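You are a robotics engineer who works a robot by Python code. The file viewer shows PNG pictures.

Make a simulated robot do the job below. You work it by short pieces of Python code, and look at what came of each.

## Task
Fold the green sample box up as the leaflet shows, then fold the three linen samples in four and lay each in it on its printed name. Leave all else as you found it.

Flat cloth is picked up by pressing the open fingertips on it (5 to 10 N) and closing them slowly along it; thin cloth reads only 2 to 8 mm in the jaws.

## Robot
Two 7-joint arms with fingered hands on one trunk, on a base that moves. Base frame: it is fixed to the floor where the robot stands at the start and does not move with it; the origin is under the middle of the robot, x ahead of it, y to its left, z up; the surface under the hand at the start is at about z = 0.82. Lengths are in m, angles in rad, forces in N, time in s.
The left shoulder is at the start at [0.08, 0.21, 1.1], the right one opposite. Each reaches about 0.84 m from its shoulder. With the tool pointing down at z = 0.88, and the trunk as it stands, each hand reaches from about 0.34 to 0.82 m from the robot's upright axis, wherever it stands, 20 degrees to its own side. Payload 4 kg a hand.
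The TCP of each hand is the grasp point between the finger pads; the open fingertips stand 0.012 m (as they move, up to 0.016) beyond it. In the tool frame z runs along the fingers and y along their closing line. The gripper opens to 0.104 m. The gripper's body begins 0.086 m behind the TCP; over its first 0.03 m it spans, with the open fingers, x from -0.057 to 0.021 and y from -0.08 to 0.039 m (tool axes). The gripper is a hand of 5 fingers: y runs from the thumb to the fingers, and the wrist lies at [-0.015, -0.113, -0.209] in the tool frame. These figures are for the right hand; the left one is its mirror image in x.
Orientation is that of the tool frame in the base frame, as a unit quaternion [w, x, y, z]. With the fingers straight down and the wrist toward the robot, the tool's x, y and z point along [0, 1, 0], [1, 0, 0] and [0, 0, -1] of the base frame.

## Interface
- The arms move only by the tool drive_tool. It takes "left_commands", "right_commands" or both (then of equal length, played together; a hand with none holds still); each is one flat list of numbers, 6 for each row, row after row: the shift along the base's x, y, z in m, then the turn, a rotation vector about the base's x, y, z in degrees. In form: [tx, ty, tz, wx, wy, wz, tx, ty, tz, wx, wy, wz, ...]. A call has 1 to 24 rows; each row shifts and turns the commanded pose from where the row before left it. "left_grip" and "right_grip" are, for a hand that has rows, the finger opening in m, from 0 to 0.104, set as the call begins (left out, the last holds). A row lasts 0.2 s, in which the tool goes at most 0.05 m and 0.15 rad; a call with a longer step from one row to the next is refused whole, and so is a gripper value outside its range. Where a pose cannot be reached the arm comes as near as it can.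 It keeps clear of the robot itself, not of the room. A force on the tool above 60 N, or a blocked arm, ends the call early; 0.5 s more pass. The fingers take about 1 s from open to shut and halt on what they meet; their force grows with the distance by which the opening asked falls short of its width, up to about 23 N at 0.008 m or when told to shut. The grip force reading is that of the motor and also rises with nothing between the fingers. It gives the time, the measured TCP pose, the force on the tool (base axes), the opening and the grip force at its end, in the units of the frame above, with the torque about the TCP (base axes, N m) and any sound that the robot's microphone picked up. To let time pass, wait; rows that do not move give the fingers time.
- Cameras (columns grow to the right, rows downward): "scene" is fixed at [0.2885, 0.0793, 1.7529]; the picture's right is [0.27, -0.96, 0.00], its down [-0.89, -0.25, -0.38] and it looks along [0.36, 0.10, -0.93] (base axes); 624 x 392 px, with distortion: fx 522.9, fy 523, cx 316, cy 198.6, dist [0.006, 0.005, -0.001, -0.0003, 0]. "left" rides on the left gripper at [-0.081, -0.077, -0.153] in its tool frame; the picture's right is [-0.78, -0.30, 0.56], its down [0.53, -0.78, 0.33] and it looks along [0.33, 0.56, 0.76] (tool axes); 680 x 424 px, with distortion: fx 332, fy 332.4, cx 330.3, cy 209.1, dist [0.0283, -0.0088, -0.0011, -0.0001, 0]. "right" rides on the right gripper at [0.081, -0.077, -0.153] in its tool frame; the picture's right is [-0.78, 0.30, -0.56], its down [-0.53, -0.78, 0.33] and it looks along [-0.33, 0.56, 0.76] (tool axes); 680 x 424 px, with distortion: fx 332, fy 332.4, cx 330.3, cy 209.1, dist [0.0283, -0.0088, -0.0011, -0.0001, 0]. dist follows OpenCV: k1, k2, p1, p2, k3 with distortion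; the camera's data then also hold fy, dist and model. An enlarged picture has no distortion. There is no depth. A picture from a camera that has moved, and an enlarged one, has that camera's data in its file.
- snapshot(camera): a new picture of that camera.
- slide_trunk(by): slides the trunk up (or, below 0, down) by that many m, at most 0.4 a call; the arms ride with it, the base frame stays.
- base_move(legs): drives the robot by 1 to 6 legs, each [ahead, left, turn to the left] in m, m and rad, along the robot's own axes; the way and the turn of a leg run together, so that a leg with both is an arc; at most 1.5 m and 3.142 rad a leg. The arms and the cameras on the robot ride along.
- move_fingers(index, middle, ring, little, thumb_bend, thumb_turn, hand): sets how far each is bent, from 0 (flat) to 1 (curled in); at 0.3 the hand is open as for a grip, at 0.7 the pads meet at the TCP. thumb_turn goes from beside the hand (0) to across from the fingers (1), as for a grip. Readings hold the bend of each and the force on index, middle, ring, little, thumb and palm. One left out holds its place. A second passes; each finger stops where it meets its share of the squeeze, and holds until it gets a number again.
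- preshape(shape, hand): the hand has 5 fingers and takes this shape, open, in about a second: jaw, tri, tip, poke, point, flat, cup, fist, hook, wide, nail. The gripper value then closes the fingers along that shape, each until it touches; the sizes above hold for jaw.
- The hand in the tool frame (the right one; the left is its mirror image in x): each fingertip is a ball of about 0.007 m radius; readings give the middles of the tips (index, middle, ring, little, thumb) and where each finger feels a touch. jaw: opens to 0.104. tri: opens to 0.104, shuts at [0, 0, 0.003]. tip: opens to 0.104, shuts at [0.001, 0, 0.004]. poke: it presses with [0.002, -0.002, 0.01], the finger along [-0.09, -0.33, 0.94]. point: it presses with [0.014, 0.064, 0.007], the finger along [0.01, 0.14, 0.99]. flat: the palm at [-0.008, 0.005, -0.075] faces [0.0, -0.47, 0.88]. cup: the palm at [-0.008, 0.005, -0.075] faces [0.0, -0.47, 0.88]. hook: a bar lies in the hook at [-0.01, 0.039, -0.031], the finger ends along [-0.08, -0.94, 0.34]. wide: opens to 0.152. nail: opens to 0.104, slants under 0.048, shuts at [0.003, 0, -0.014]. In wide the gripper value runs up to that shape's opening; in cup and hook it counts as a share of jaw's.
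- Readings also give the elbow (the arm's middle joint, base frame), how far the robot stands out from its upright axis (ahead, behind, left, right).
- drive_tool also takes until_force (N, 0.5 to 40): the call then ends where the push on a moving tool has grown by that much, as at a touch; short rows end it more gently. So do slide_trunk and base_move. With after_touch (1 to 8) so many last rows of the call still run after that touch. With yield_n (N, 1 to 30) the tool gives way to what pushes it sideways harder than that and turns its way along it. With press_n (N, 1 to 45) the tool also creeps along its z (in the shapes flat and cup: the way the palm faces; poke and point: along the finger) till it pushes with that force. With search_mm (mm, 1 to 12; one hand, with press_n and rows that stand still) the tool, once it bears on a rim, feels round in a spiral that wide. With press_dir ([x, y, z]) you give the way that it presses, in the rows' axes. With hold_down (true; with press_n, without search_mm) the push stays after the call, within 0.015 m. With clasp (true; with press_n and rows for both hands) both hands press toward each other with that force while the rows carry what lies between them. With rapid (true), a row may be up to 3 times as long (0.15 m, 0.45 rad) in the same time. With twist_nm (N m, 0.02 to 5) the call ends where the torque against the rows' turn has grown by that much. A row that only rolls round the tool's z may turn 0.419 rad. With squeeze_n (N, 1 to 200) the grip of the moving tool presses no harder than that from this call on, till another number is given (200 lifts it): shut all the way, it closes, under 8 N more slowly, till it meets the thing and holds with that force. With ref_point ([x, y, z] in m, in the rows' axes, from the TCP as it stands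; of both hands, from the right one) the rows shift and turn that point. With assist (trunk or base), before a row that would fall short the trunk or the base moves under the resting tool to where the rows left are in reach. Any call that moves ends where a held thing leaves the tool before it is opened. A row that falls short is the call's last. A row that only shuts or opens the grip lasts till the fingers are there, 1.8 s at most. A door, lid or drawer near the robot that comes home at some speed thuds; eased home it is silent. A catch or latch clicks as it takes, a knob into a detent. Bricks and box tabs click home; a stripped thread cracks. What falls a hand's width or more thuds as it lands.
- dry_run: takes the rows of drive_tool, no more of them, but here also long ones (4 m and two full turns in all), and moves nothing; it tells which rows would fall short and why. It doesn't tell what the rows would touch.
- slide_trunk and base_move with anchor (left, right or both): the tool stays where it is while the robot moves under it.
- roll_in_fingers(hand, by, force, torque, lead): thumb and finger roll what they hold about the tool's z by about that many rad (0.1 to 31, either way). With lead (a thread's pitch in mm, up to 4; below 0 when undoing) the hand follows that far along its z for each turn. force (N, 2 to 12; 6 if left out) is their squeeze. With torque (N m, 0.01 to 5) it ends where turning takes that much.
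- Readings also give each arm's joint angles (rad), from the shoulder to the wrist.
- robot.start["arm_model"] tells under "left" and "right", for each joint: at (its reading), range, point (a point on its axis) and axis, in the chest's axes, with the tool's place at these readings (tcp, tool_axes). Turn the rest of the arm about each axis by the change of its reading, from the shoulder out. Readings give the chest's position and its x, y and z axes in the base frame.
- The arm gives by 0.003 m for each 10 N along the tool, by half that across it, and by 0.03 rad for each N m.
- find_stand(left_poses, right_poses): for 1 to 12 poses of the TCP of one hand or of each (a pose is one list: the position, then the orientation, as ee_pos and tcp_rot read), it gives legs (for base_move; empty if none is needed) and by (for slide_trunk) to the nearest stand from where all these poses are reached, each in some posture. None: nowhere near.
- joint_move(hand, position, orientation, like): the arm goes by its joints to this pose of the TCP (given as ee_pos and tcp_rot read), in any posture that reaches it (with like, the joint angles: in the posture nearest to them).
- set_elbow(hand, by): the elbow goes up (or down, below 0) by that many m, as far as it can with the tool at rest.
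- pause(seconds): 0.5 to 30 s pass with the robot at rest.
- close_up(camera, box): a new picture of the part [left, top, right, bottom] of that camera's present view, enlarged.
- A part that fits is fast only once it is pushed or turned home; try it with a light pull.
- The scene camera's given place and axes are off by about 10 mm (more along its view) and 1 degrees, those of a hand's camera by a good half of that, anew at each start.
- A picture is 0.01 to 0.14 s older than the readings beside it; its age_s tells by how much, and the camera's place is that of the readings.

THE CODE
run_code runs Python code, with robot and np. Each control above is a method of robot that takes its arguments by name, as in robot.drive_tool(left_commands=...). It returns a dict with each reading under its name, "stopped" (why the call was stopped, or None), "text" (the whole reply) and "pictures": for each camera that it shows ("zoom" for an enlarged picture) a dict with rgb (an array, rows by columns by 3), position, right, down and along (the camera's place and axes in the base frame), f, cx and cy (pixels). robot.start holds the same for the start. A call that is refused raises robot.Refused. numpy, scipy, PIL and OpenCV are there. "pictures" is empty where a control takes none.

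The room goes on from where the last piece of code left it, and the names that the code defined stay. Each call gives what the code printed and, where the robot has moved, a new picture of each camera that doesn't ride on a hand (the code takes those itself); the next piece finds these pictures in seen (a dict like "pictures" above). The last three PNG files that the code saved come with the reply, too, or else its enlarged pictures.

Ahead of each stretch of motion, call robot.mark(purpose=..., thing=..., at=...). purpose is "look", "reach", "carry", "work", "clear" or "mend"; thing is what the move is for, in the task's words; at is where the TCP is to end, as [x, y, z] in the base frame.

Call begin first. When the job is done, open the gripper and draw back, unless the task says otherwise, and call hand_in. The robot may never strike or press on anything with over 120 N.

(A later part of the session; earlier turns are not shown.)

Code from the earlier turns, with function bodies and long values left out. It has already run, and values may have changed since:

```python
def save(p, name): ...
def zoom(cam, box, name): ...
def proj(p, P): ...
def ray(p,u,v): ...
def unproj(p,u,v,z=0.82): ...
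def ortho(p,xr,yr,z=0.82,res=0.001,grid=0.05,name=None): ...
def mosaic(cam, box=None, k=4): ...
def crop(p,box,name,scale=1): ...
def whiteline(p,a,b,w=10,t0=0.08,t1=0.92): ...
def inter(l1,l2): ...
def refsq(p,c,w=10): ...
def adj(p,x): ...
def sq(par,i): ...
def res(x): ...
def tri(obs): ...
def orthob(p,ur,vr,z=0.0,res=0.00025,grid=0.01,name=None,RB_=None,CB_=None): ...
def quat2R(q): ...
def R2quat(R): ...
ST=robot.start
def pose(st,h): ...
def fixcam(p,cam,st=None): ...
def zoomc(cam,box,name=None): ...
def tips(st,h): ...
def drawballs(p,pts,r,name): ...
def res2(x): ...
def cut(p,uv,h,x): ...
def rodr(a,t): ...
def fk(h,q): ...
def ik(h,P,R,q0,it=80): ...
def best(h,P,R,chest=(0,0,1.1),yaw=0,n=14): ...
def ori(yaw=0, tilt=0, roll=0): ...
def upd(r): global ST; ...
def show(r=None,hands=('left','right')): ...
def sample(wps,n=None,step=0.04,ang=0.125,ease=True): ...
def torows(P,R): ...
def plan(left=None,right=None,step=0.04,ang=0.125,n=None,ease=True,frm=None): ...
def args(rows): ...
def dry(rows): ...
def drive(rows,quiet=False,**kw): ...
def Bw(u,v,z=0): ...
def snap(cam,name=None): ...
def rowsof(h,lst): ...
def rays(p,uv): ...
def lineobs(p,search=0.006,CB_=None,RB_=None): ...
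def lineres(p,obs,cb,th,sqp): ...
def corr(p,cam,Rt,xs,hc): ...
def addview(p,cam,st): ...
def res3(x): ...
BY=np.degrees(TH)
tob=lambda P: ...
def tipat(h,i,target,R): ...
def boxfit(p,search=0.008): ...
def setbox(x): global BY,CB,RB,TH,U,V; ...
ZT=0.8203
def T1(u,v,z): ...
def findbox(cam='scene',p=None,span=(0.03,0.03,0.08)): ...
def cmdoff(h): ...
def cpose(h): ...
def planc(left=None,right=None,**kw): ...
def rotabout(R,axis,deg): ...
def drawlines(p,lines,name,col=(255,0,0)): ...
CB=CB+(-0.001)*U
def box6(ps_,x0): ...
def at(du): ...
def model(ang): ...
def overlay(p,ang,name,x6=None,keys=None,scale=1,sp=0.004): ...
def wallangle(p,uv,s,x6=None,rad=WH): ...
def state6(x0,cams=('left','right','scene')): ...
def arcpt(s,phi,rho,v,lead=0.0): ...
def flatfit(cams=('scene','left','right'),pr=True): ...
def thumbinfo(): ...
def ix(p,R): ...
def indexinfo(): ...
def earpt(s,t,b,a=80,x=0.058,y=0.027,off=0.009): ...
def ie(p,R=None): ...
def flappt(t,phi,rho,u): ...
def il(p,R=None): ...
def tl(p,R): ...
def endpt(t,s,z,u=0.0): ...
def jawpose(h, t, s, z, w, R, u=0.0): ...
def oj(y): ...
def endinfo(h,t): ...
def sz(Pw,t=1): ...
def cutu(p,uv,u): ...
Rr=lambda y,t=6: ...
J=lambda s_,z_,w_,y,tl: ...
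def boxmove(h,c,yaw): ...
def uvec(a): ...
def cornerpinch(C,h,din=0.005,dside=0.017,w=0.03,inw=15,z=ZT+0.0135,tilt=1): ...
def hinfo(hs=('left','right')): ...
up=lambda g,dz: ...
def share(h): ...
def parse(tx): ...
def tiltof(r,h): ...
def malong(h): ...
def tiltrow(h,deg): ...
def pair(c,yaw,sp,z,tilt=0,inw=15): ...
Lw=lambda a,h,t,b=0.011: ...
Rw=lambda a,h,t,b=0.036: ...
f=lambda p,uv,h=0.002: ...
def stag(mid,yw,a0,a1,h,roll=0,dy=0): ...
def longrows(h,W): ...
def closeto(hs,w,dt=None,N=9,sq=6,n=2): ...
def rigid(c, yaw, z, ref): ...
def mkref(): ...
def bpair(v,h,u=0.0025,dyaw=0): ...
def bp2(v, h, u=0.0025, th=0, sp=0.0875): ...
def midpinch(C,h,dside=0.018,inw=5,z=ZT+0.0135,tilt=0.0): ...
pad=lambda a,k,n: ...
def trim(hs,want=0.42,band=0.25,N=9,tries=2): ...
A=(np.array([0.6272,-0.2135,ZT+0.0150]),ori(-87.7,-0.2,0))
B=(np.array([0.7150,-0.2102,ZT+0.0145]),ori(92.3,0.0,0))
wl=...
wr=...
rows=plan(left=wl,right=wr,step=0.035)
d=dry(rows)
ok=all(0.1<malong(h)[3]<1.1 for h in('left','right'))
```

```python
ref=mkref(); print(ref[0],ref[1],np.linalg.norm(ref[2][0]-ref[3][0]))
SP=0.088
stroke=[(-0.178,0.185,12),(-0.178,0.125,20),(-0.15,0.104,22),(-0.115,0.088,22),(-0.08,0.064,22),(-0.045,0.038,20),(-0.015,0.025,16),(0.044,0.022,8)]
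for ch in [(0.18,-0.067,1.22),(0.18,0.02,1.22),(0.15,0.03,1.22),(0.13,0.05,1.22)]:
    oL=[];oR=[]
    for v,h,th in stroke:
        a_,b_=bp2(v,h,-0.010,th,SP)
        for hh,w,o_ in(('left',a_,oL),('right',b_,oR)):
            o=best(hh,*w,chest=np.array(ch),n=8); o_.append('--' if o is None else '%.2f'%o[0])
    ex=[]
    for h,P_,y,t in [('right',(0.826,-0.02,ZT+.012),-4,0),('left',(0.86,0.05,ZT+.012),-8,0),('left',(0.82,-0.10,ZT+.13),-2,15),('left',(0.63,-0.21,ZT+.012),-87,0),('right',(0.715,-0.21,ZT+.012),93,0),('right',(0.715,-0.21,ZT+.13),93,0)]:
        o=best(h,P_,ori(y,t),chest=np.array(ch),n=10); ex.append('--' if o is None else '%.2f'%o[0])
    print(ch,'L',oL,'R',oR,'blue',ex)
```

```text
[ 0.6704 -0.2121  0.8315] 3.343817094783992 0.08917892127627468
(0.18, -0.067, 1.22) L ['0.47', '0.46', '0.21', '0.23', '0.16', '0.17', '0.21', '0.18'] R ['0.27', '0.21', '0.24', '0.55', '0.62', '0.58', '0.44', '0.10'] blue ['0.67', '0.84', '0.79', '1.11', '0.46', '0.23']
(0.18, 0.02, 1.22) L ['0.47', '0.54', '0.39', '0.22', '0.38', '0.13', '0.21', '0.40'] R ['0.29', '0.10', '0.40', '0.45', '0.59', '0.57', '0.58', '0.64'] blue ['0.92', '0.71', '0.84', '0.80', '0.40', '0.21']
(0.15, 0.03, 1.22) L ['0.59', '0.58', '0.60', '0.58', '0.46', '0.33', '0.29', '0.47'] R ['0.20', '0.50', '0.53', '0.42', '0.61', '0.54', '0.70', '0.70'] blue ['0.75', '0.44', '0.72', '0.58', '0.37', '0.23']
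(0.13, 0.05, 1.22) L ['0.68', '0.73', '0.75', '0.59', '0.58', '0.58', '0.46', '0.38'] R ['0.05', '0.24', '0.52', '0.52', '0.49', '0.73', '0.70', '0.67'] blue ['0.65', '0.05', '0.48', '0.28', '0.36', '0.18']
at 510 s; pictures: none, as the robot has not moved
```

```python
c0=ref[0]; SHIFT=np.array([-0.027,0.097]); tgt=Bw(-0.0105,-0.175,0)[:2]-SHIFT
W=[rigid(c0,ref[1],ZT+0.05,ref),rigid(c0+[-0.003,0.004,0],ref[1],ZT+0.12,ref),rigid((0.645,-0.165),3.6,ZT+0.168,ref),rigid(tgt,BY,ZT+0.187,ref)]
rows=plan(left=[w[0] for w in W],right=[w[1] for w in W],step=0.025)
d=dry(rows)
if 'fall short' not in d['text']:
    robot.mark(purpose='carry',thing='cream linen sample, folded in four',at=Bw(0.034,0.044,0.022).round(4).tolist())
    r=drive(rows,quiet=True); hinfo()
l=snap('left','l.png'); q=snap('right','r.png')
```

```text
DRY 14 rows: every row is in reach
left fingertips at the last pose, as now bent (base frame): [[0.533, -0.067, 1.0], [0.551, -0.069, 1.0], [0.567, -0.067, 1.001], [0.581, -0.067, 1.014], [0.539, -0.051, 1.001]]
right fingertips at the last pose, as now bent (base frame): [[0.622, -0.046, 1.0], [0.639, -0.045, 1.0], [0.655, -0.047, 1.002], [0.67, -0.044, 1.015], [0.628, -0.06, 1.003]]
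left t 514.1 P [0.539, -0.059, 1.0017] F [1.6, 0.0, -0.5] w 0.0062 gf 12.4 ff [0.0, 0.0, 0.0, 0.0, 0.0, 0.0] tipz [0.1775 0.1783 0.1813 0.1941 0.1801] tipy [0.0086, 0.0079, 0.003, 0.0058, -0.006]
right t 514.1 P [0.6295, -0.0548, 1.0022] F [-1.4, -0.1, 0.6] w 0.0026 gf 11.9 ff [0.0, 0.0, 0.1, 0.1, 0.0, 0.0] tipz [0.1781 0.1794 0.1803 0.1944 0.1809] tipy [0.0087, 0.0071, 0.0024, 0.0037, -0.0053]
at 515 s; pictures: scene, l.png, r.png
```

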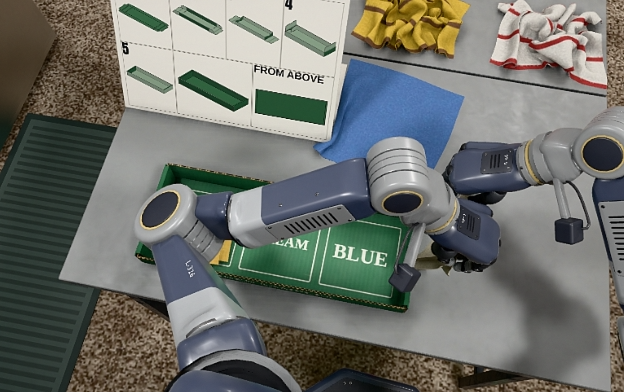

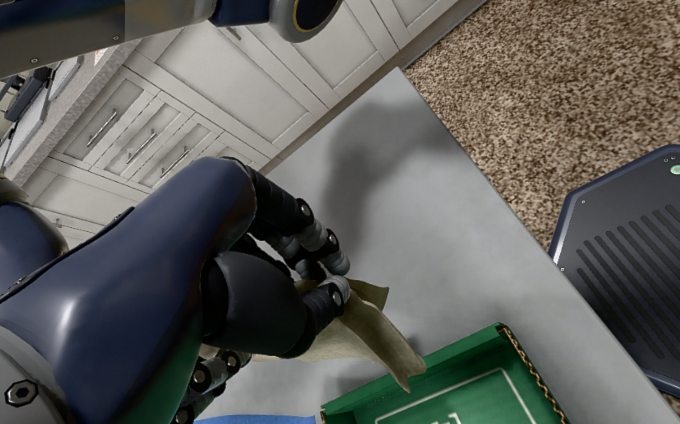

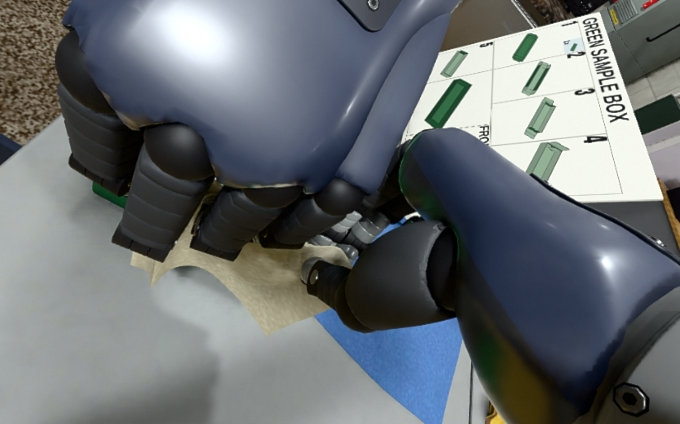

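```python
a=zoomc('left',(220,240,460,424),'a.png'); b=zoomc('right',(110,190,370,350),'b.png'); z=zoomc('scene',(390,210,510,300),'z.png')
```

```text
at 515 s; pictures: a.png, b.png, z.png
```

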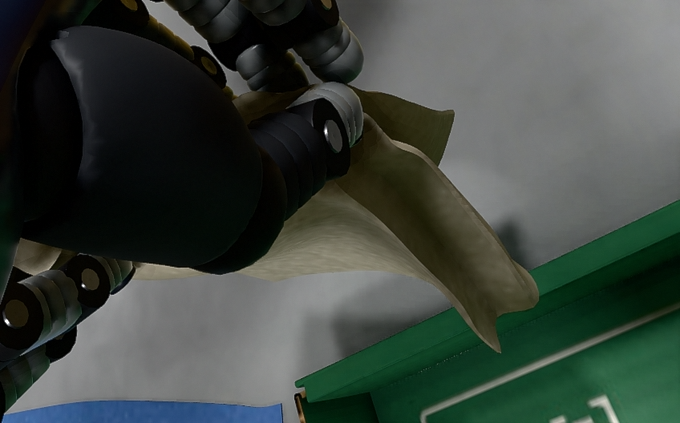

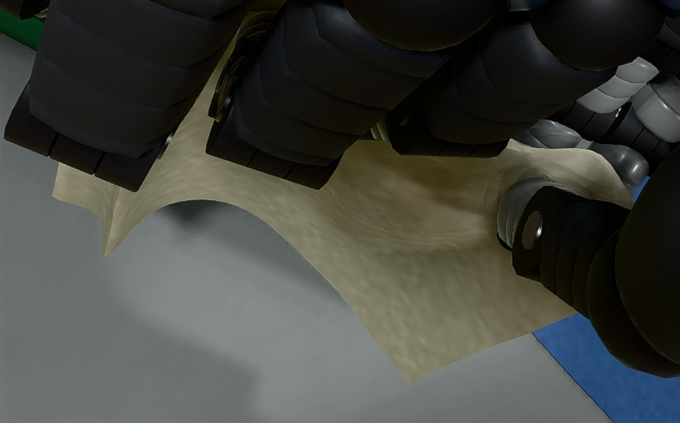

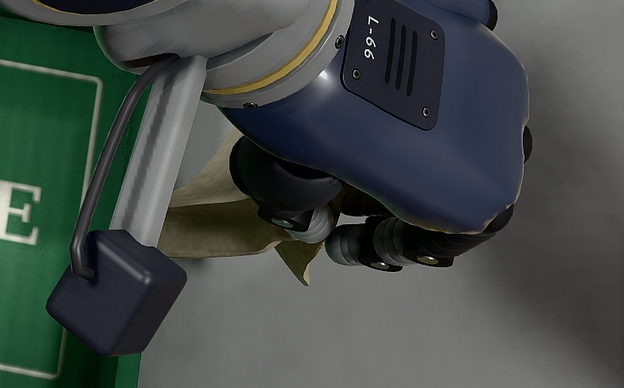

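```python
print(tob(np.array([ST['left_ee_pos'],ST['right_ee_pos']])).round(4))
for uv in [(500,352),(538,300)]: print([tob(unproj(a,*uv,CB[2]+h)).round(3).tolist() for h in(0.07,0.085)])
SP=0.0875
S1=[(-0.298,0.155,0.004,4),(-0.305,0.118,-0.006,10),(-0.285,0.098,-0.009,15),(-0.24,0.09,-0.010,18),(-0.19,0.086,-0.010,20),(-0.148,0.076,-0.010,20),(-0.112,0.056,-0.0105,20)]
S2=[(-0.08,0.034,-0.011,18),(-0.05,0.024,-0.011,14),(0.0,0.022,-0.011,7),(0.044,0.022,-0.011,2)]
mk=lambda S:[bp2(v,h,u,th,SP) for v,h,u,th in S]
W=mk(S1+S2)
d=robot.dry_run(**args({'left':longrows('left',[w[0] for w in W]),'right':longrows('right',[w[1] for w in W])})); print(d['text'])
print(ST['left_joint angles'],ST['right_joint angles'],ST['left_elbow'],ST['right_elbow'])
```

```text
[[-0.0354 -0.2727  0.1789]
 [ 0.0552 -0.2748  0.1794]]
[[-0.008, -0.211, 0.07], [-0.014, -0.21, 0.085]]
[[-0.027, -0.22, 0.07], [-0.032, -0.218, 0.085]]
every row is in reach
left fingertips at the last pose, as now bent (base frame): [[0.492, 0.247, 0.841], [0.51, 0.248, 0.842], [0.526, 0.255, 0.845], [0.54, 0.253, 0.857], [0.496, 0.261, 0.844]]
right fingertips at the last pose, as now bent (base frame): [[0.576, 0.27, 0.841], [0.594, 0.269, 0.842], [0.611, 0.265, 0.844], [0.626, 0.269, 0.857], [0.582, 0.256, 0.844]]
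[0.614, 1.101, -1.258, 1.965, 1.414, -1.393, -0.309] [0.202, 0.92, -0.712, 1.536, 1.192, -1.723, -0.696] [0.462, 0.3091, 1.0757] [0.4804, -0.3368, 1.0227]
at 515 s; pictures: scene
```

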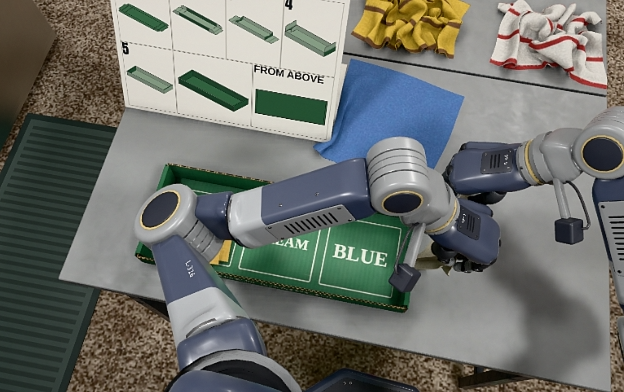

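```python
S1=[(-0.305,0.160,0.004,3),(-0.315,0.132,-0.005,8),(-0.295,0.117,-0.008,12),(-0.24,0.112,-0.009,16),(-0.195,0.10,-0.010,19),(-0.16,0.082,-0.010,20),(-0.13,0.064,-0.010,20),(-0.108,0.054,-0.0105,19)]
W=mk(S1); rows=plan(left=[w[0] for w in W],right=[w[1] for w in W],step=0.02)
d=dry(rows)
if 'fall short' not in d['text']:
    r=drive(rows,quiet=True); hinfo()
a=zoomc('left',(230,170,450,400),'a.png'); b=snap('right','b.png'); z=zoomc('scene',(290,180,440,320),'z.png')
print(tob(np.array([ST['left_ee_pos'],ST['right_ee_pos']])).round(4))
```

```text
DRY 16 rows: every row is in reach
left fingertips at the last pose, as now bent (base frame): [[0.503, 0.095, 0.876], [0.521, 0.096, 0.876], [0.537, 0.103, 0.878], [0.551, 0.105, 0.89], [0.507, 0.109, 0.874]]
right fingertips at the last pose, as now bent (base frame): [[0.588, 0.117, 0.87], [0.606, 0.116, 0.872], [0.622, 0.113, 0.875], [0.637, 0.121, 0.887], [0.593, 0.105, 0.878]]
left t 518.9 P [0.5072, 0.1043, 0.8753] F [-0.3, -0.3, 0.3] w 0.0012 gf 12.1 ff [0.0, 0.0, 0.1, 0.0, 0.1, 0.0] tipz [0.0542 0.0539 0.0556 0.0672 0.0506] tipy [0.0075, 0.0072, 0.0011, 0.0032, -0.0064]
right t 518.9 P [0.5949, 0.1106, 0.8764] F [-0.1, 0.5, 0.4] w 0.0026 gf 12.1 ff [0.0, 0.0, 0.0, 0.0, 0.0, 0.0] tipz [0.0495 0.0511 0.054  0.0669 0.0569] tipy [0.0087, 0.0066, 0.0024, 0.0037, -0.0053]
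[[-0.0557 -0.1075  0.0525]
 [ 0.0322 -0.1074  0.0536]]
at 519 s; pictures: scene, a.png, b.png, z.png
```

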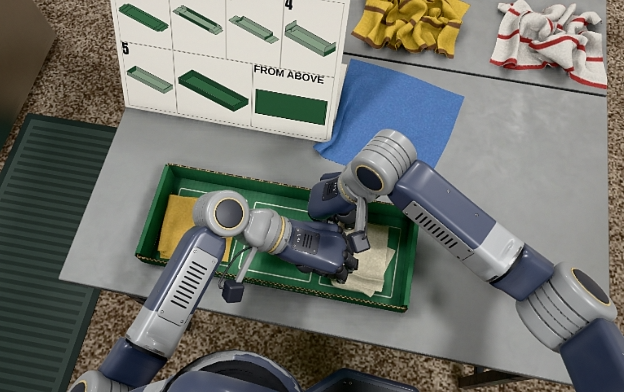

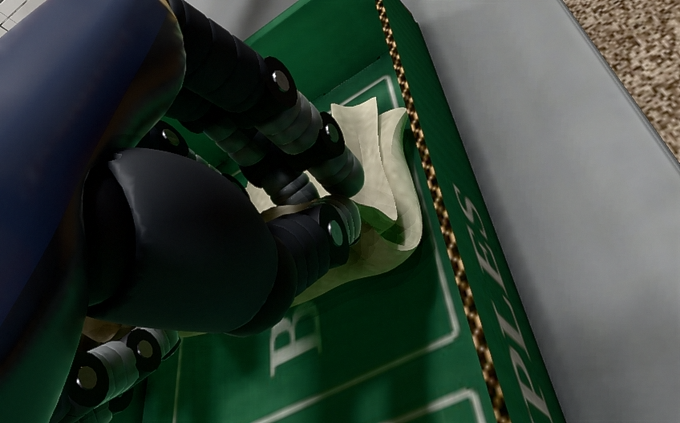

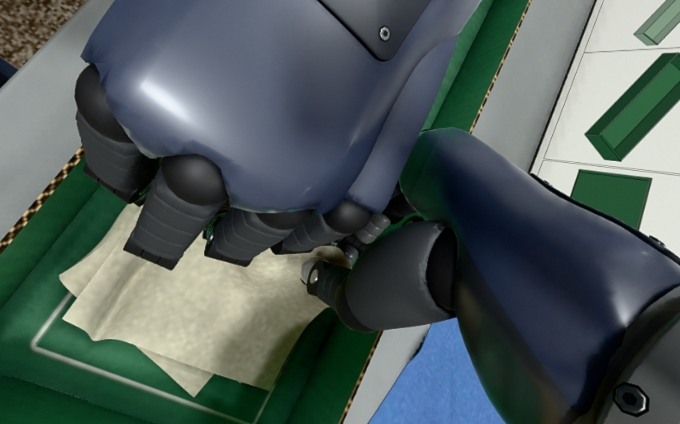

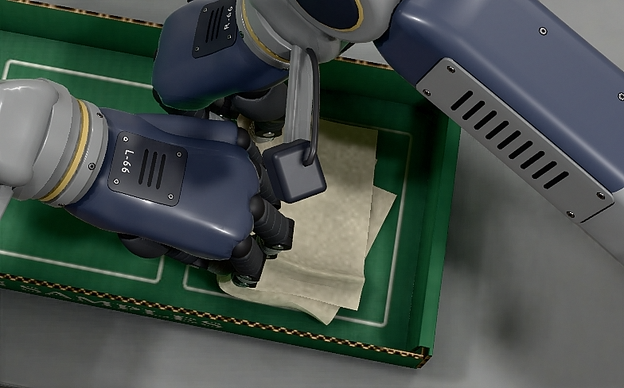

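```python
z=zoomc('scene',(325,205,410,305),'z.png'); b=zoomc('right',(30,200,370,424),'b.png'); a=zoomc('left',(290,210,400,340),'a.png')
```

```text
at 519 s; pictures: z.png, b.png, a.png
```

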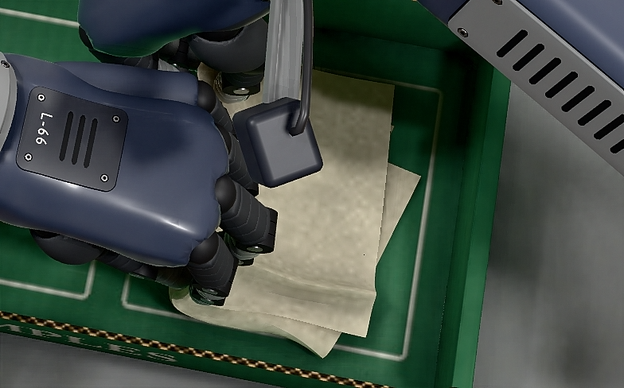

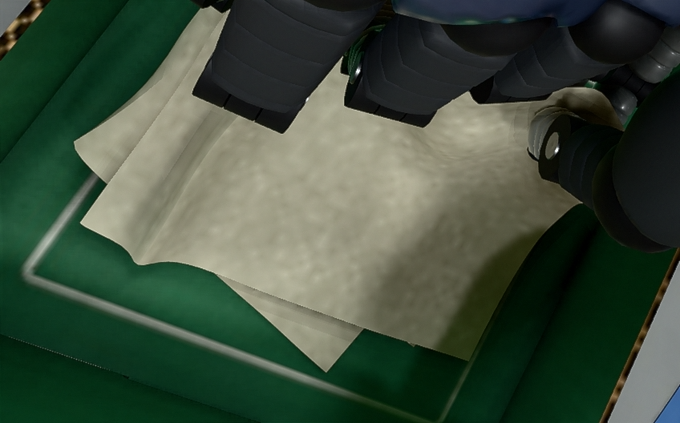

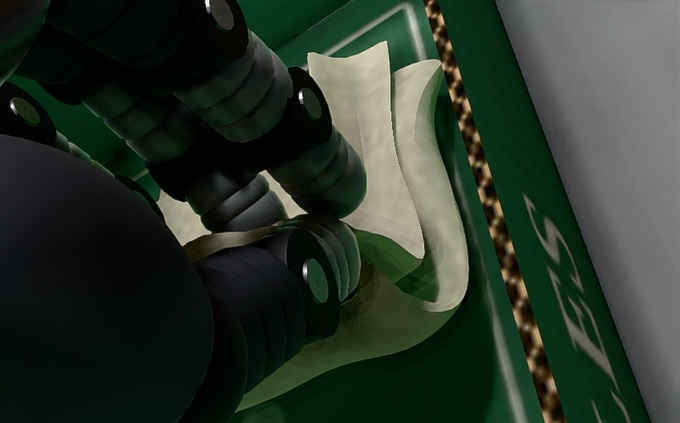

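```python
S2=[(-0.08,0.035,-0.011,18),(-0.05,0.023,-0.011,15),(-0.005,0.020,-0.011,10)]
W=mk(S2); rows=plan(left=[w[0] for w in W],right=[w[1] for w in W],step=0.018)
d=dry(rows)
if 'fall short' not in d['text']:
    r=drive(rows,quiet=True); hinfo()
a=zoomc('left',(230,170,450,400),'a.png'); b=zoomc('right',(0,200,370,424),'b.png'); z=zoomc('scene',(250,190,380,305),'z.png')
print(tob(np.array([ST['left_ee_pos'],ST['right_ee_pos']])).round(4))
```

```text
DRY 8 rows: every row is in reach
left fingertips at the last pose, as now bent (base frame): [[0.496, 0.198, 0.842], [0.514, 0.2, 0.842], [0.53, 0.207, 0.845], [0.544, 0.208, 0.857], [0.501, 0.212, 0.841]]
right fingertips at the last pose, as now bent (base frame): [[0.581, 0.22, 0.838], [0.599, 0.218, 0.839], [0.615, 0.216, 0.842], [0.631, 0.221, 0.855], [0.587, 0.207, 0.843]]
left t 521.7 P [0.5017, 0.2064, 0.8443] F [1.6, -1.1, 1.4] w 0.0009 gf 12.0 ff [0.0, 0.0, 0.0, 0.1, 0.0, 0.1] tipz [0.0218 0.0217 0.0246 0.0364 0.0206] tipy [0.0075, 0.0072, 0.0011, 0.0032, -0.0064]
right t 521.7 P [0.5893, 0.2115, 0.8442] F [-1.4, -0.8, 0.1] w 0.0026 gf 12.1 ff [0.0, 0.1, 0.1, 0.1, 0.1, 0.1] tipz [0.0186 0.0198 0.0221 0.0358 0.0238] tipy [0.0087, 0.0066, 0.0024, 0.0037, -0.0053]
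[[-0.0541 -0.0053  0.0215]
 [ 0.0336 -0.0063  0.0214]]
at 522 s; pictures: scene, a.png, b.png, z.png
```

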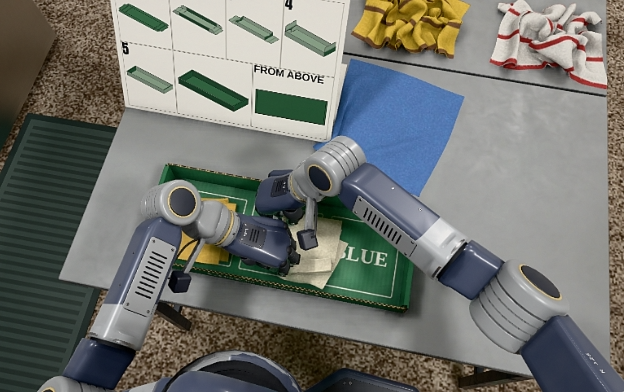

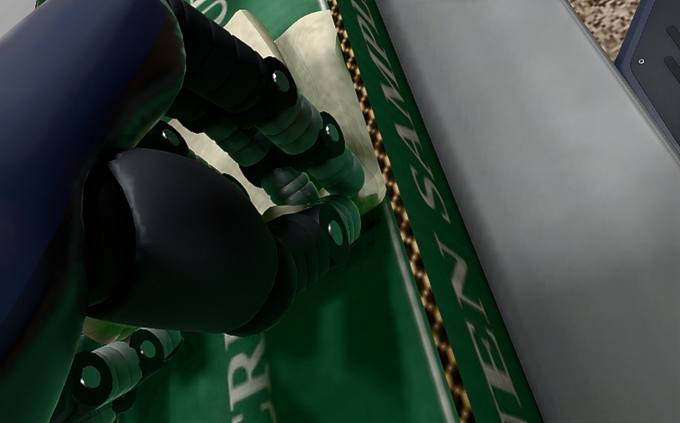

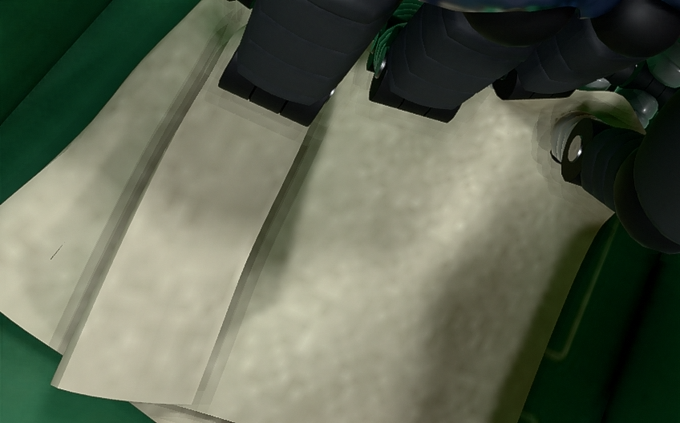

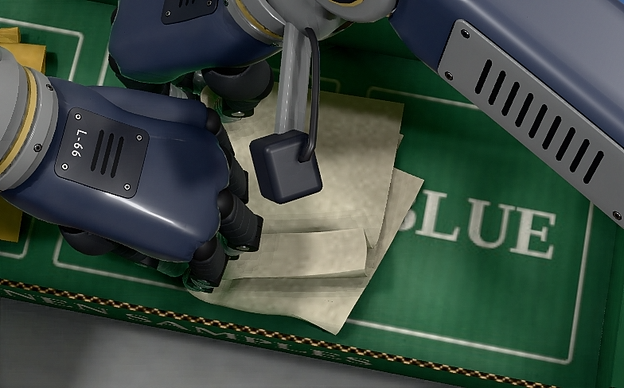

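```python
SP=0.085
S3=[(0.012,0.028,-0.0105,6),(0.027,0.042,-0.009,2),(0.034,0.052,-0.0065,0)]
W=mk(S3); rows=plan(left=[w[0] for w in W],right=[w[1] for w in W],step=0.013,ang=0.08)
d=dry(rows)
if 'fall short' not in d['text']:
    r=drive(rows,quiet=True); hinfo()
a=zoomc('left',(230,170,450,400),'a.png'); b=zoomc('right',(0,200,370,424),'b.png'); z=zoomc('scene',(230,185,360,300),'z.png')
print(tob(np.array([ST['left_ee_pos'],ST['right_ee_pos']])).round(4))
```

```text
DRY 6 rows: every row is in reach
left fingertips at the last pose, as now bent (base frame): [[0.498, 0.239, 0.871], [0.516, 0.24, 0.871], [0.533, 0.247, 0.875], [0.547, 0.246, 0.887], [0.504, 0.252, 0.873]]
right fingertips at the last pose, as now bent (base frame): [[0.581, 0.261, 0.87], [0.599, 0.259, 0.871], [0.615, 0.256, 0.873], [0.631, 0.259, 0.886], [0.586, 0.247, 0.873]]
left t 523.3 P [0.506, 0.2473, 0.8739] F [0.8, 0.5, -0.5] w 0.0005 gf 11.6 ff [0.0, 0.0, 0.0, 0.0, 0.1, 0.0] tipz [0.0501 0.0493 0.054  0.0656 0.0512] tipy [0.0075, 0.006, 0.0011, 0.0032, -0.0064]
right t 523.3 P [0.5895, 0.2528, 0.8738] F [0.3, 0.3, 0.7] w 0.0026 gf 12.6 ff [0.1, 0.1, 0.0, 0.0, 0.0, 0.0] tipz [0.0496 0.0504 0.0519 0.0659 0.0525] tipy [0.0087, 0.0066, 0.0024, 0.0037, -0.0053]
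[[-0.047   0.0352  0.0511]
 [ 0.0367  0.0349  0.051 ]]
at 523 s; pictures: scene, a.png, b.png, z.png
```

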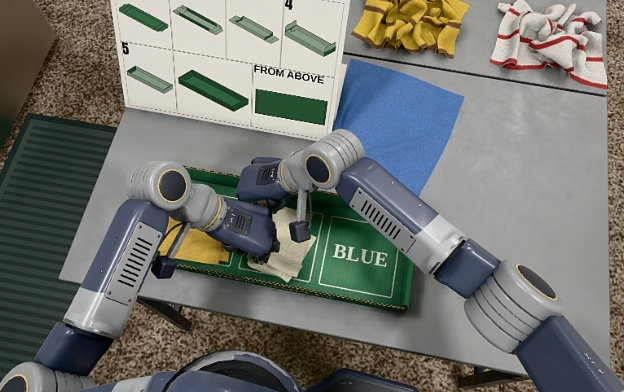

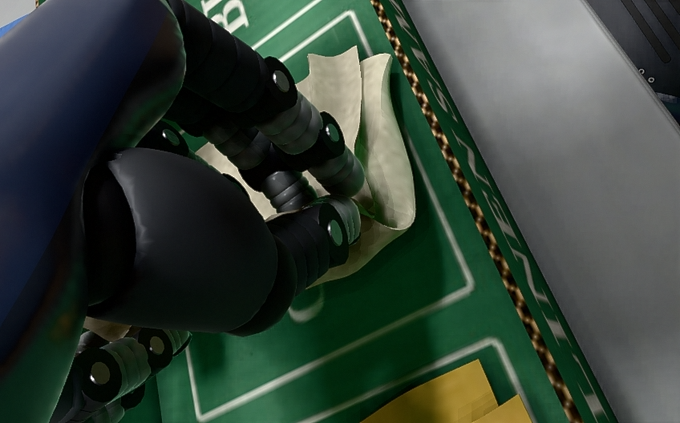

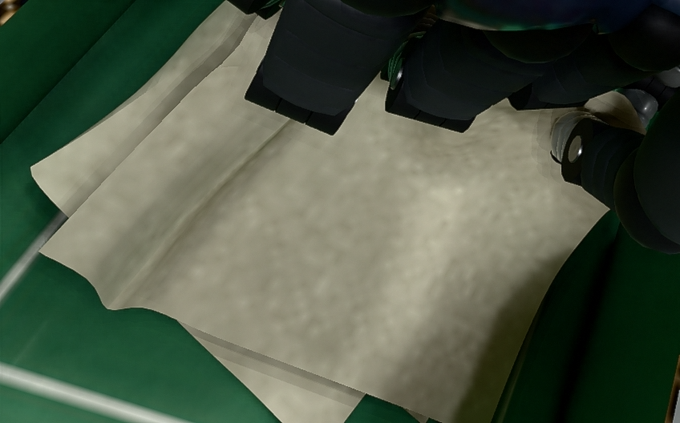

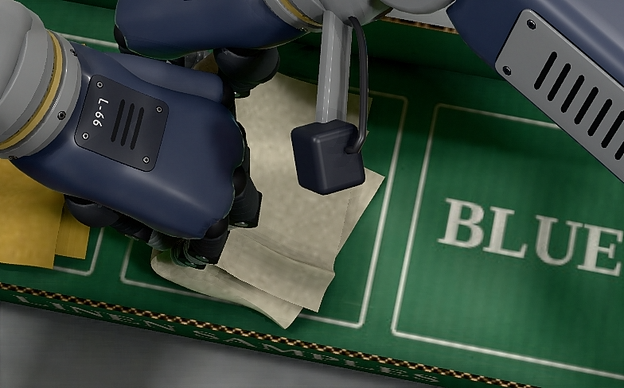

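```python
robot.mark(purpose='clear',thing='cream linen sample',at=(np.array(ST['right_ee_pos'])+[0.005,-0.01,0.045]).round(4).tolist())
rl=np.array([[0,0,0,0,0,0],[0,0,0.001,0,0,0],[-0.001,0,0.008,0,0,0],[-0.002,0,0.018,0,0,0],[-0.002,0,0.018,0,0,0]])
rr=np.array([[0,0,0,0,0,0],[0,0,0.001,0,0,0],[0.001,0,0.008,0,0,0],[0.003,0,0.018,0,0,0],[0.003,0,0.018,0,0,0]])
r=drive({'left':rl,'right':rr},quiet=True,left_grip=0.028,right_grip=0.028); hinfo()
z=zoomc('scene',(210,180,350,300),'z.png'); a=zoomc('left',(240,150,480,410),'a.png'); b=zoomc('right',(0,170,350,424),'b.png')
```

```text
left t 525.3 P [0.5022, 0.2445, 0.9203] F [-0.1, 0.9, 0.0] w 0.0293 gf 0.0 ff [0.0, 0.1, 0.0, 0.1, 0.0, 0.1] tipz [0.0962 0.0958 0.0997 0.1113 0.0967] tipy [0.0203, 0.0211, 0.0203, 0.0229, -0.0216]
right t 525.3 P [0.5963, 0.2522, 0.9165] F [1.1, 0.0, -0.5] w 0.0282 gf 0.0 ff [0.0, 0.0, 0.0, 0.1, 0.0, 0.0] tipz [0.0913 0.0926 0.0962 0.108  0.0928] tipy [0.0204, 0.0209, 0.0222, 0.024, -0.0226]
at 525 s; pictures: scene, z.png, a.png, b.png
```

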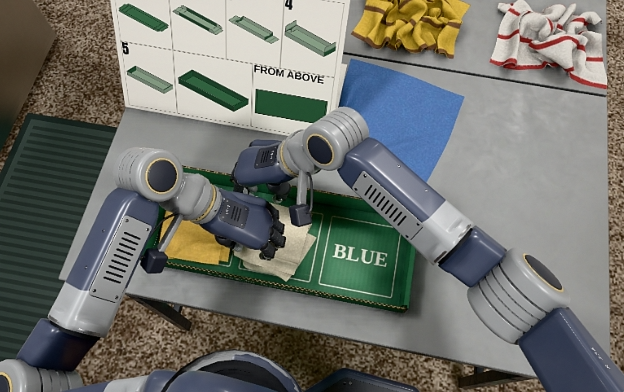

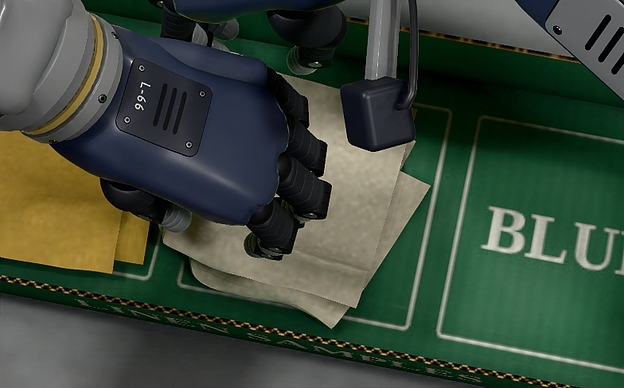

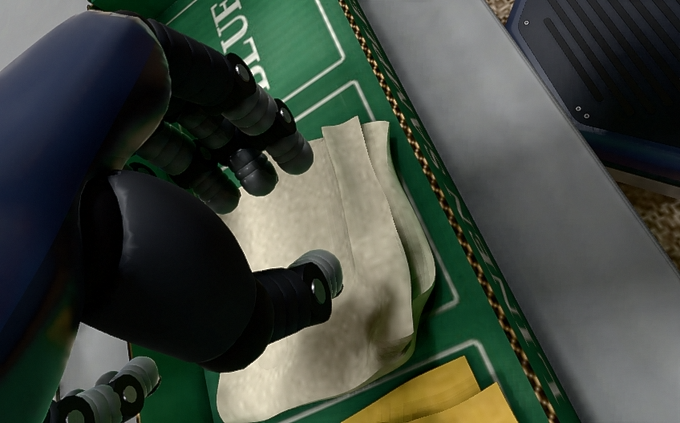

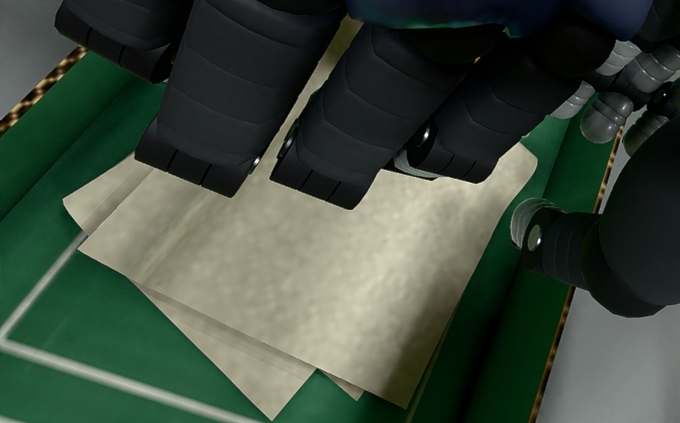

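```python
gr=(np.array([0.8385,-0.0245,ZT+0.0135]),ori(-5,0.0))
wr=[(np.array([0.655,0.125,ZT+0.10]),ori(72)),(np.array([0.765,0.02,ZT+0.08]),ori(30)),(gr[0]+[-0.012,0.006,0.04],ori(0)),up(gr,0.02)]
wl=[(np.array([0.51,0.24,ZT+0.11]),ori(-72)),(np.array([0.60,0.165,ZT+0.11]),ori(-32))]
rr=plan(right=wr,step=0.045,n=16)['right']; rl=plan(left=wl,step=0.045,n=len(rr)-3)['left']
n=max(len(rr),len(rl)+3)
rows={'left':pad(rl,3,n),'right':pad(rr,0,n)}
d=dry(rows)
if 'fall short' not in d['text']:
    robot.mark(purpose='reach',thing='right edge of the blue linen sample',at=gr[0].round(4).tolist())
    r=drive(rows,quiet=True,left_grip=0.052,right_grip=0.052,squeeze_n=200); hinfo()
l=snap('left','l.png'); q=snap('right','r.png'); z=zoomc('scene',(210,180,350,300),'z.png')
```

```text
DRY 16 rows: every row is in reach
left fingertips at the last pose, as now bent (base frame): [[0.613, 0.15, 0.926], [0.622, 0.165, 0.926], [0.63, 0.179, 0.93], [0.64, 0.19, 0.942], [0.579, 0.178, 0.927]]
right fingertips at the last pose, as now bent (base frame): [[0.859, -0.02, 0.853], [0.857, -0.037, 0.853], [0.857, -0.054, 0.857], [0.857, -0.068, 0.869], [0.815, -0.022, 0.853]]
left t 529.1 P [0.5972, 0.1672, 0.9307] F [0.1, -0.2, 0.1] w 0.0521 gf 0.1 ff [0.0, 0.1, 0.1, 0.0, 0.1, 0.1] tipz [0.1069 0.1065 0.1097 0.1232 0.1078] tipy [0.0325, 0.0324, 0.0333, 0.036, -0.0347]
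right t 529.1 P [0.8387, -0.0229, 0.8576] F [0.7, 0.3, 0.0] w 0.0513 gf 0.0 ff [0.1, 0.0, 0.0, 0.0, 0.0, 0.0] tipz [0.0333 0.0334 0.0376 0.0497 0.0337] tipy [0.0323, 0.0327, 0.0332, 0.0358, -0.0341]
at 529 s; pictures: scene, l.png, r.png, z.png
```

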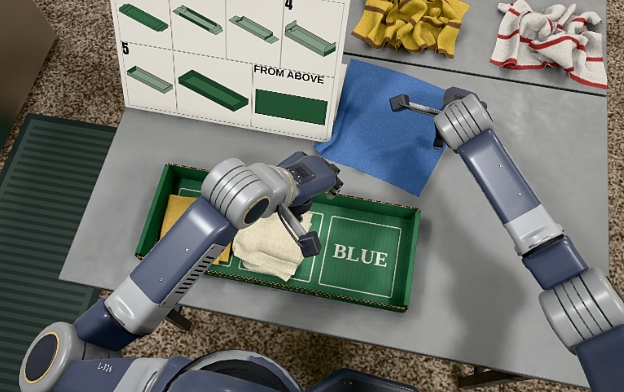

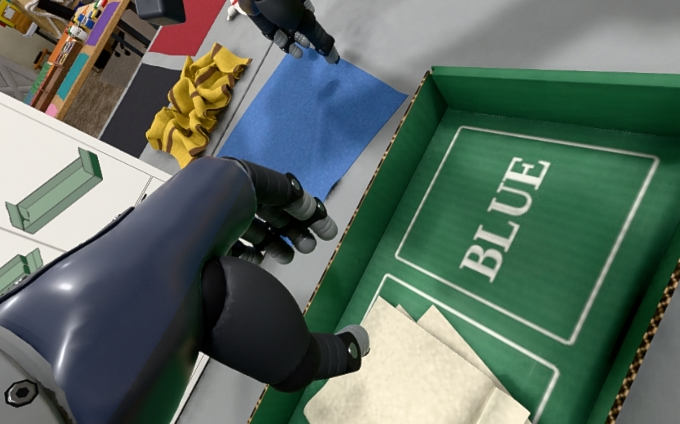

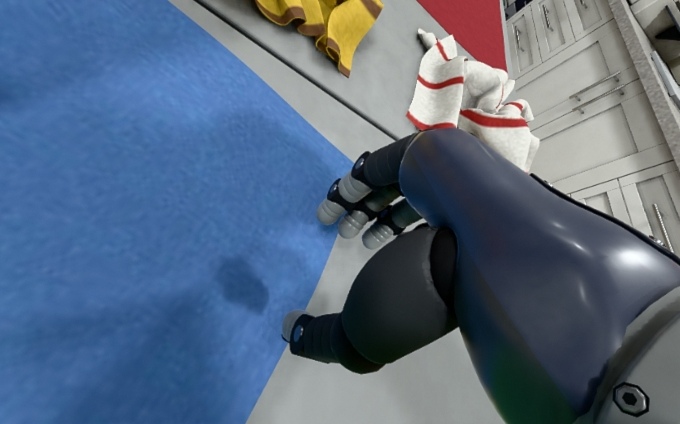

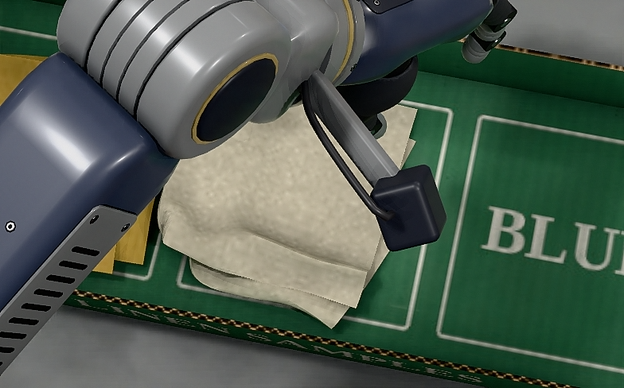

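```python
for uv in [(247,420),(303,310),(335,240),(357,165),(170,2)]: print('R',np.round(unproj(q,*uv,ZT+.001),4))
print('nr',unproj(l,409,95,ZT+.001))
gr=(np.array([0.8385,-0.0225,ZT+0.0130]),ori(-6,-0.1))
r=drive(plan(right=[gr],step=0.014),quiet=True); hinfo(['right'])
r=drive({'right':np.zeros((3,6))},quiet=True,press_n=9); hinfo(['right'])
trim(['right'],want=0.45,band=0.22)
robot.mark(purpose='work',thing='right edge of the blue linen sample (pinch)',at=gr[0].round(4).tolist())
if 0.2<malong('right')[3]<0.75: closeto(['right'],0.037,{'right':0.1})
b=zoomc('right',(170,150,470,380),'b.png'); z=zoomc('scene',(290,45,490,210),'z.png')
```

```text
R [ 0.7609 -0.0229  0.8213]
R [ 0.8224 -0.0374  0.8213]
R [ 0.8774 -0.0477  0.8213]
R [ 0.9514 -0.051   0.8213]
R [0.9787 0.1208 0.8213]
nr [ 0.7018 -0.009   0.8213]
right t 530.2 P [0.8377, -0.0236, 0.8326] F [0.1, 0.1, 0.7] w 0.0514 gf 0.1 ff [0.0, 0.1, 0.0, 0.1, 0.1, 0.0] tipz [0.0082 0.0081 0.0122 0.0243 0.0089] tipy [0.0323, 0.0327, 0.0332, 0.0358, -0.0341]
right t 531.2 P [0.8393, -0.0219, 0.8321] F [-1.0, -0.6, 7.7] w 0.0518 gf 0.0 ff [0.4, 0.1, 0.0, 0.1, 0.0, 0.0] tipz [0.0077 0.0087 0.0117 0.0238 0.0083] tipy [0.0323, 0.0331, 0.0332, 0.0358, -0.0341]
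  trim right share 0.53 F 7.7 d 0.0668 tilt [-0.01  0.16] -> 0.00
right t 532.1 P [0.8398, -0.0221, 0.8328] F [-0.4, -0.7, 9.9] w 0.0409 gf 6.1 ff [0.3, 0.0, 0.0, 0.1, 0.0, 0.0] tipz [0.0088 0.0081 0.0125 0.0242 0.0101] tipy [0.0245, 0.0256, 0.025, 0.0273, -0.0309]
   right [-0.159  0.056  9.9    0.214] [0.07 0.25]
at 532 s; pictures: scene, b.png, z.png
```

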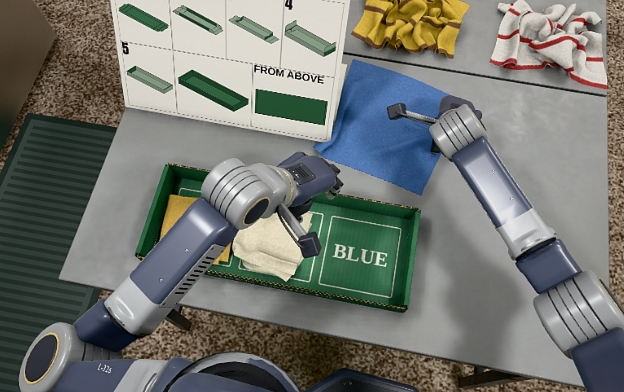

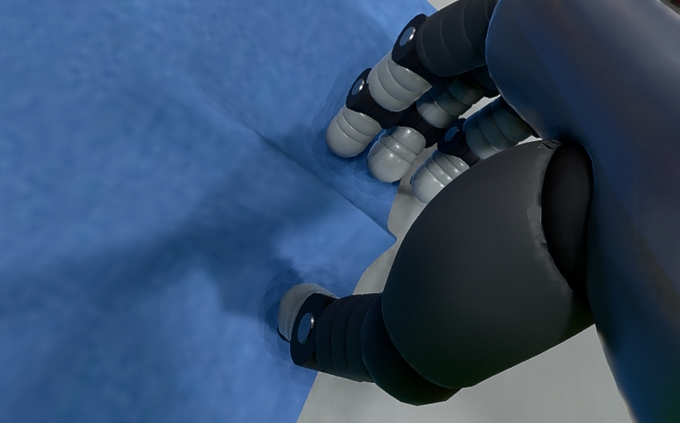

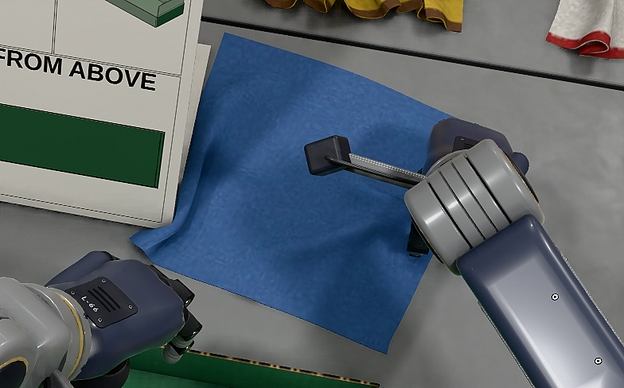

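```python
P,R=pose(ST,'right'); tg=(P+[-0.020,-0.155,0],R)
robot.mark(purpose='mend',thing='blue linen sample (slide it clear of the leaflet)',at=tg[0].round(4).tolist())
rows=plan(right=[tg],step=0.018)
r=drive(rows,quiet=True,press_n=7); hinfo(['right']); print(np.round(malong('right'),3))
b=snap('right','b.png'); z=zoomc('scene',(340,50,560,230),'z.png'); l=zoomc('left',(200,0,500,190),'l.png')
```

```text
right t 534.6 P [0.82, -0.1768, 0.8311] F [-0.4, 2.1, 6.6] w 0.0287 gf 0.7 ff [0.5, 0.0, 0.1, 0.0, 0.1, 0.0] tipz [0.0072 0.008  0.0108 0.0227 0.0082] tipy [0.0186, 0.0201, 0.014, 0.0155, -0.0234]
[-0.037  0.043  6.6    0.369]
at 535 s; pictures: scene, b.png, z.png, l.png
```

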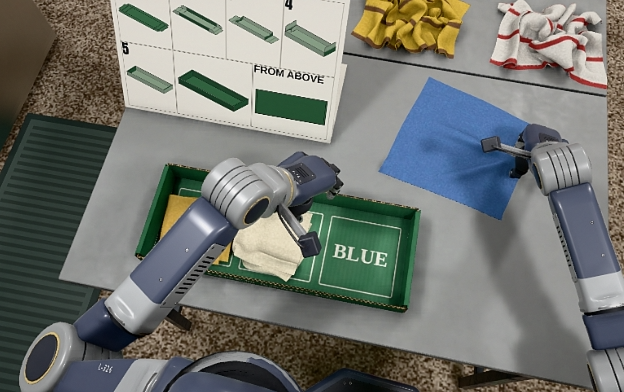

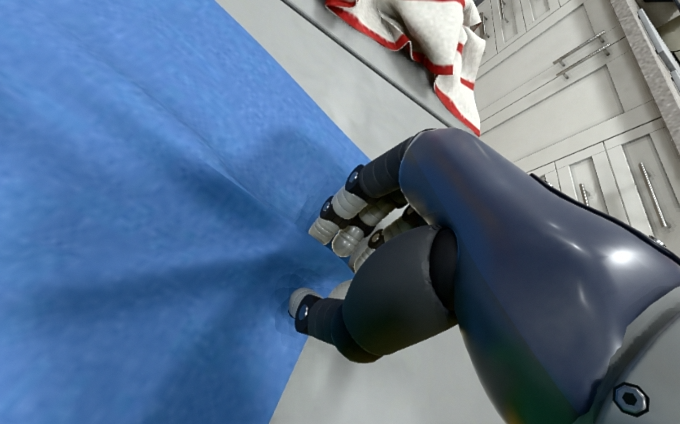

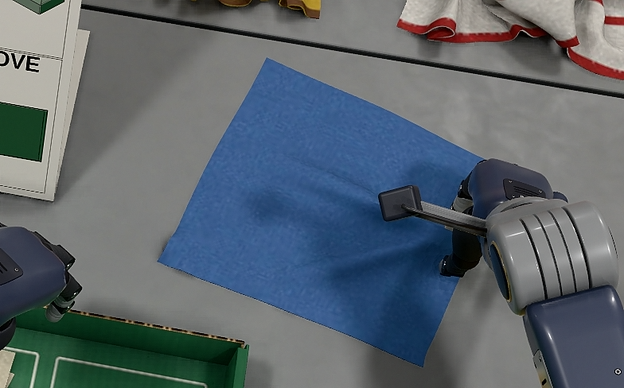

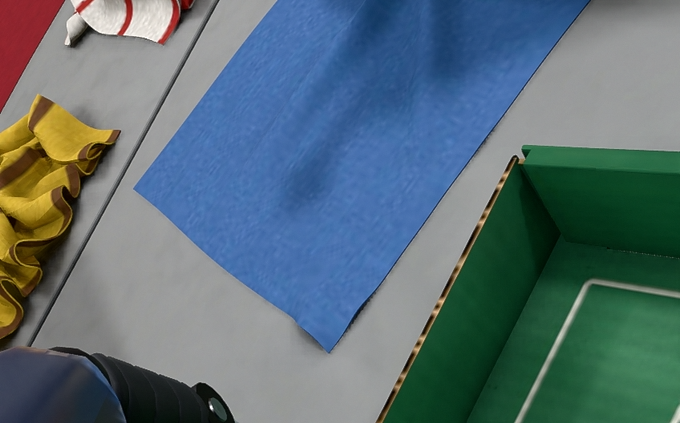

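```python
fl_,nl_,nr_=[unproj(z,*uv,ZT+.001)[:2] for uv in [(267,57),(158,262),(423,367)]]; ml_=unproj(z,208,163,ZT+.001)[:2]
print(fl_,nl_,nr_,ml_,np.linalg.norm(fl_-nl_),np.linalg.norm(nr_-nl_))
print('left cam',unproj(l,134,188,ZT+.001),unproj(l,329,353,ZT+.001),unproj(l,225,271,ZT+.001))
for uv in [(215,2),(290,75),(360,150)]: print('far edge',unproj(b,*uv,ZT+.001))
print(tips(ST,'right').round(4))
ortho(z,(0.67,0.99),(-0.24,0.10),z=ZT+0.001,res=0.0004,name='o.png')
```

```text
[0.9766 0.0201] [0.7366 0.0745] [ 0.6988 -0.1662] [0.8471 0.0516] 0.24609013158466206 0.24362614455613033
left cam [0.9701 0.0213 0.8213] [0.7342 0.0767 0.8213] [0.8363 0.0554 0.8213]
far edge [ 0.9549 -0.0617  0.8213]
far edge [ 0.9404 -0.1226  0.8213]
far edge [ 0.9181 -0.191   0.8213]
[[ 0.8391 -0.173   0.8275]
 [ 0.8389 -0.1898  0.8283]
 [ 0.8311 -0.2054  0.8311]
 [ 0.8308 -0.2215  0.843 ]
 [ 0.7968 -0.1734  0.8285]]
at 535 s; pictures: o.png
```

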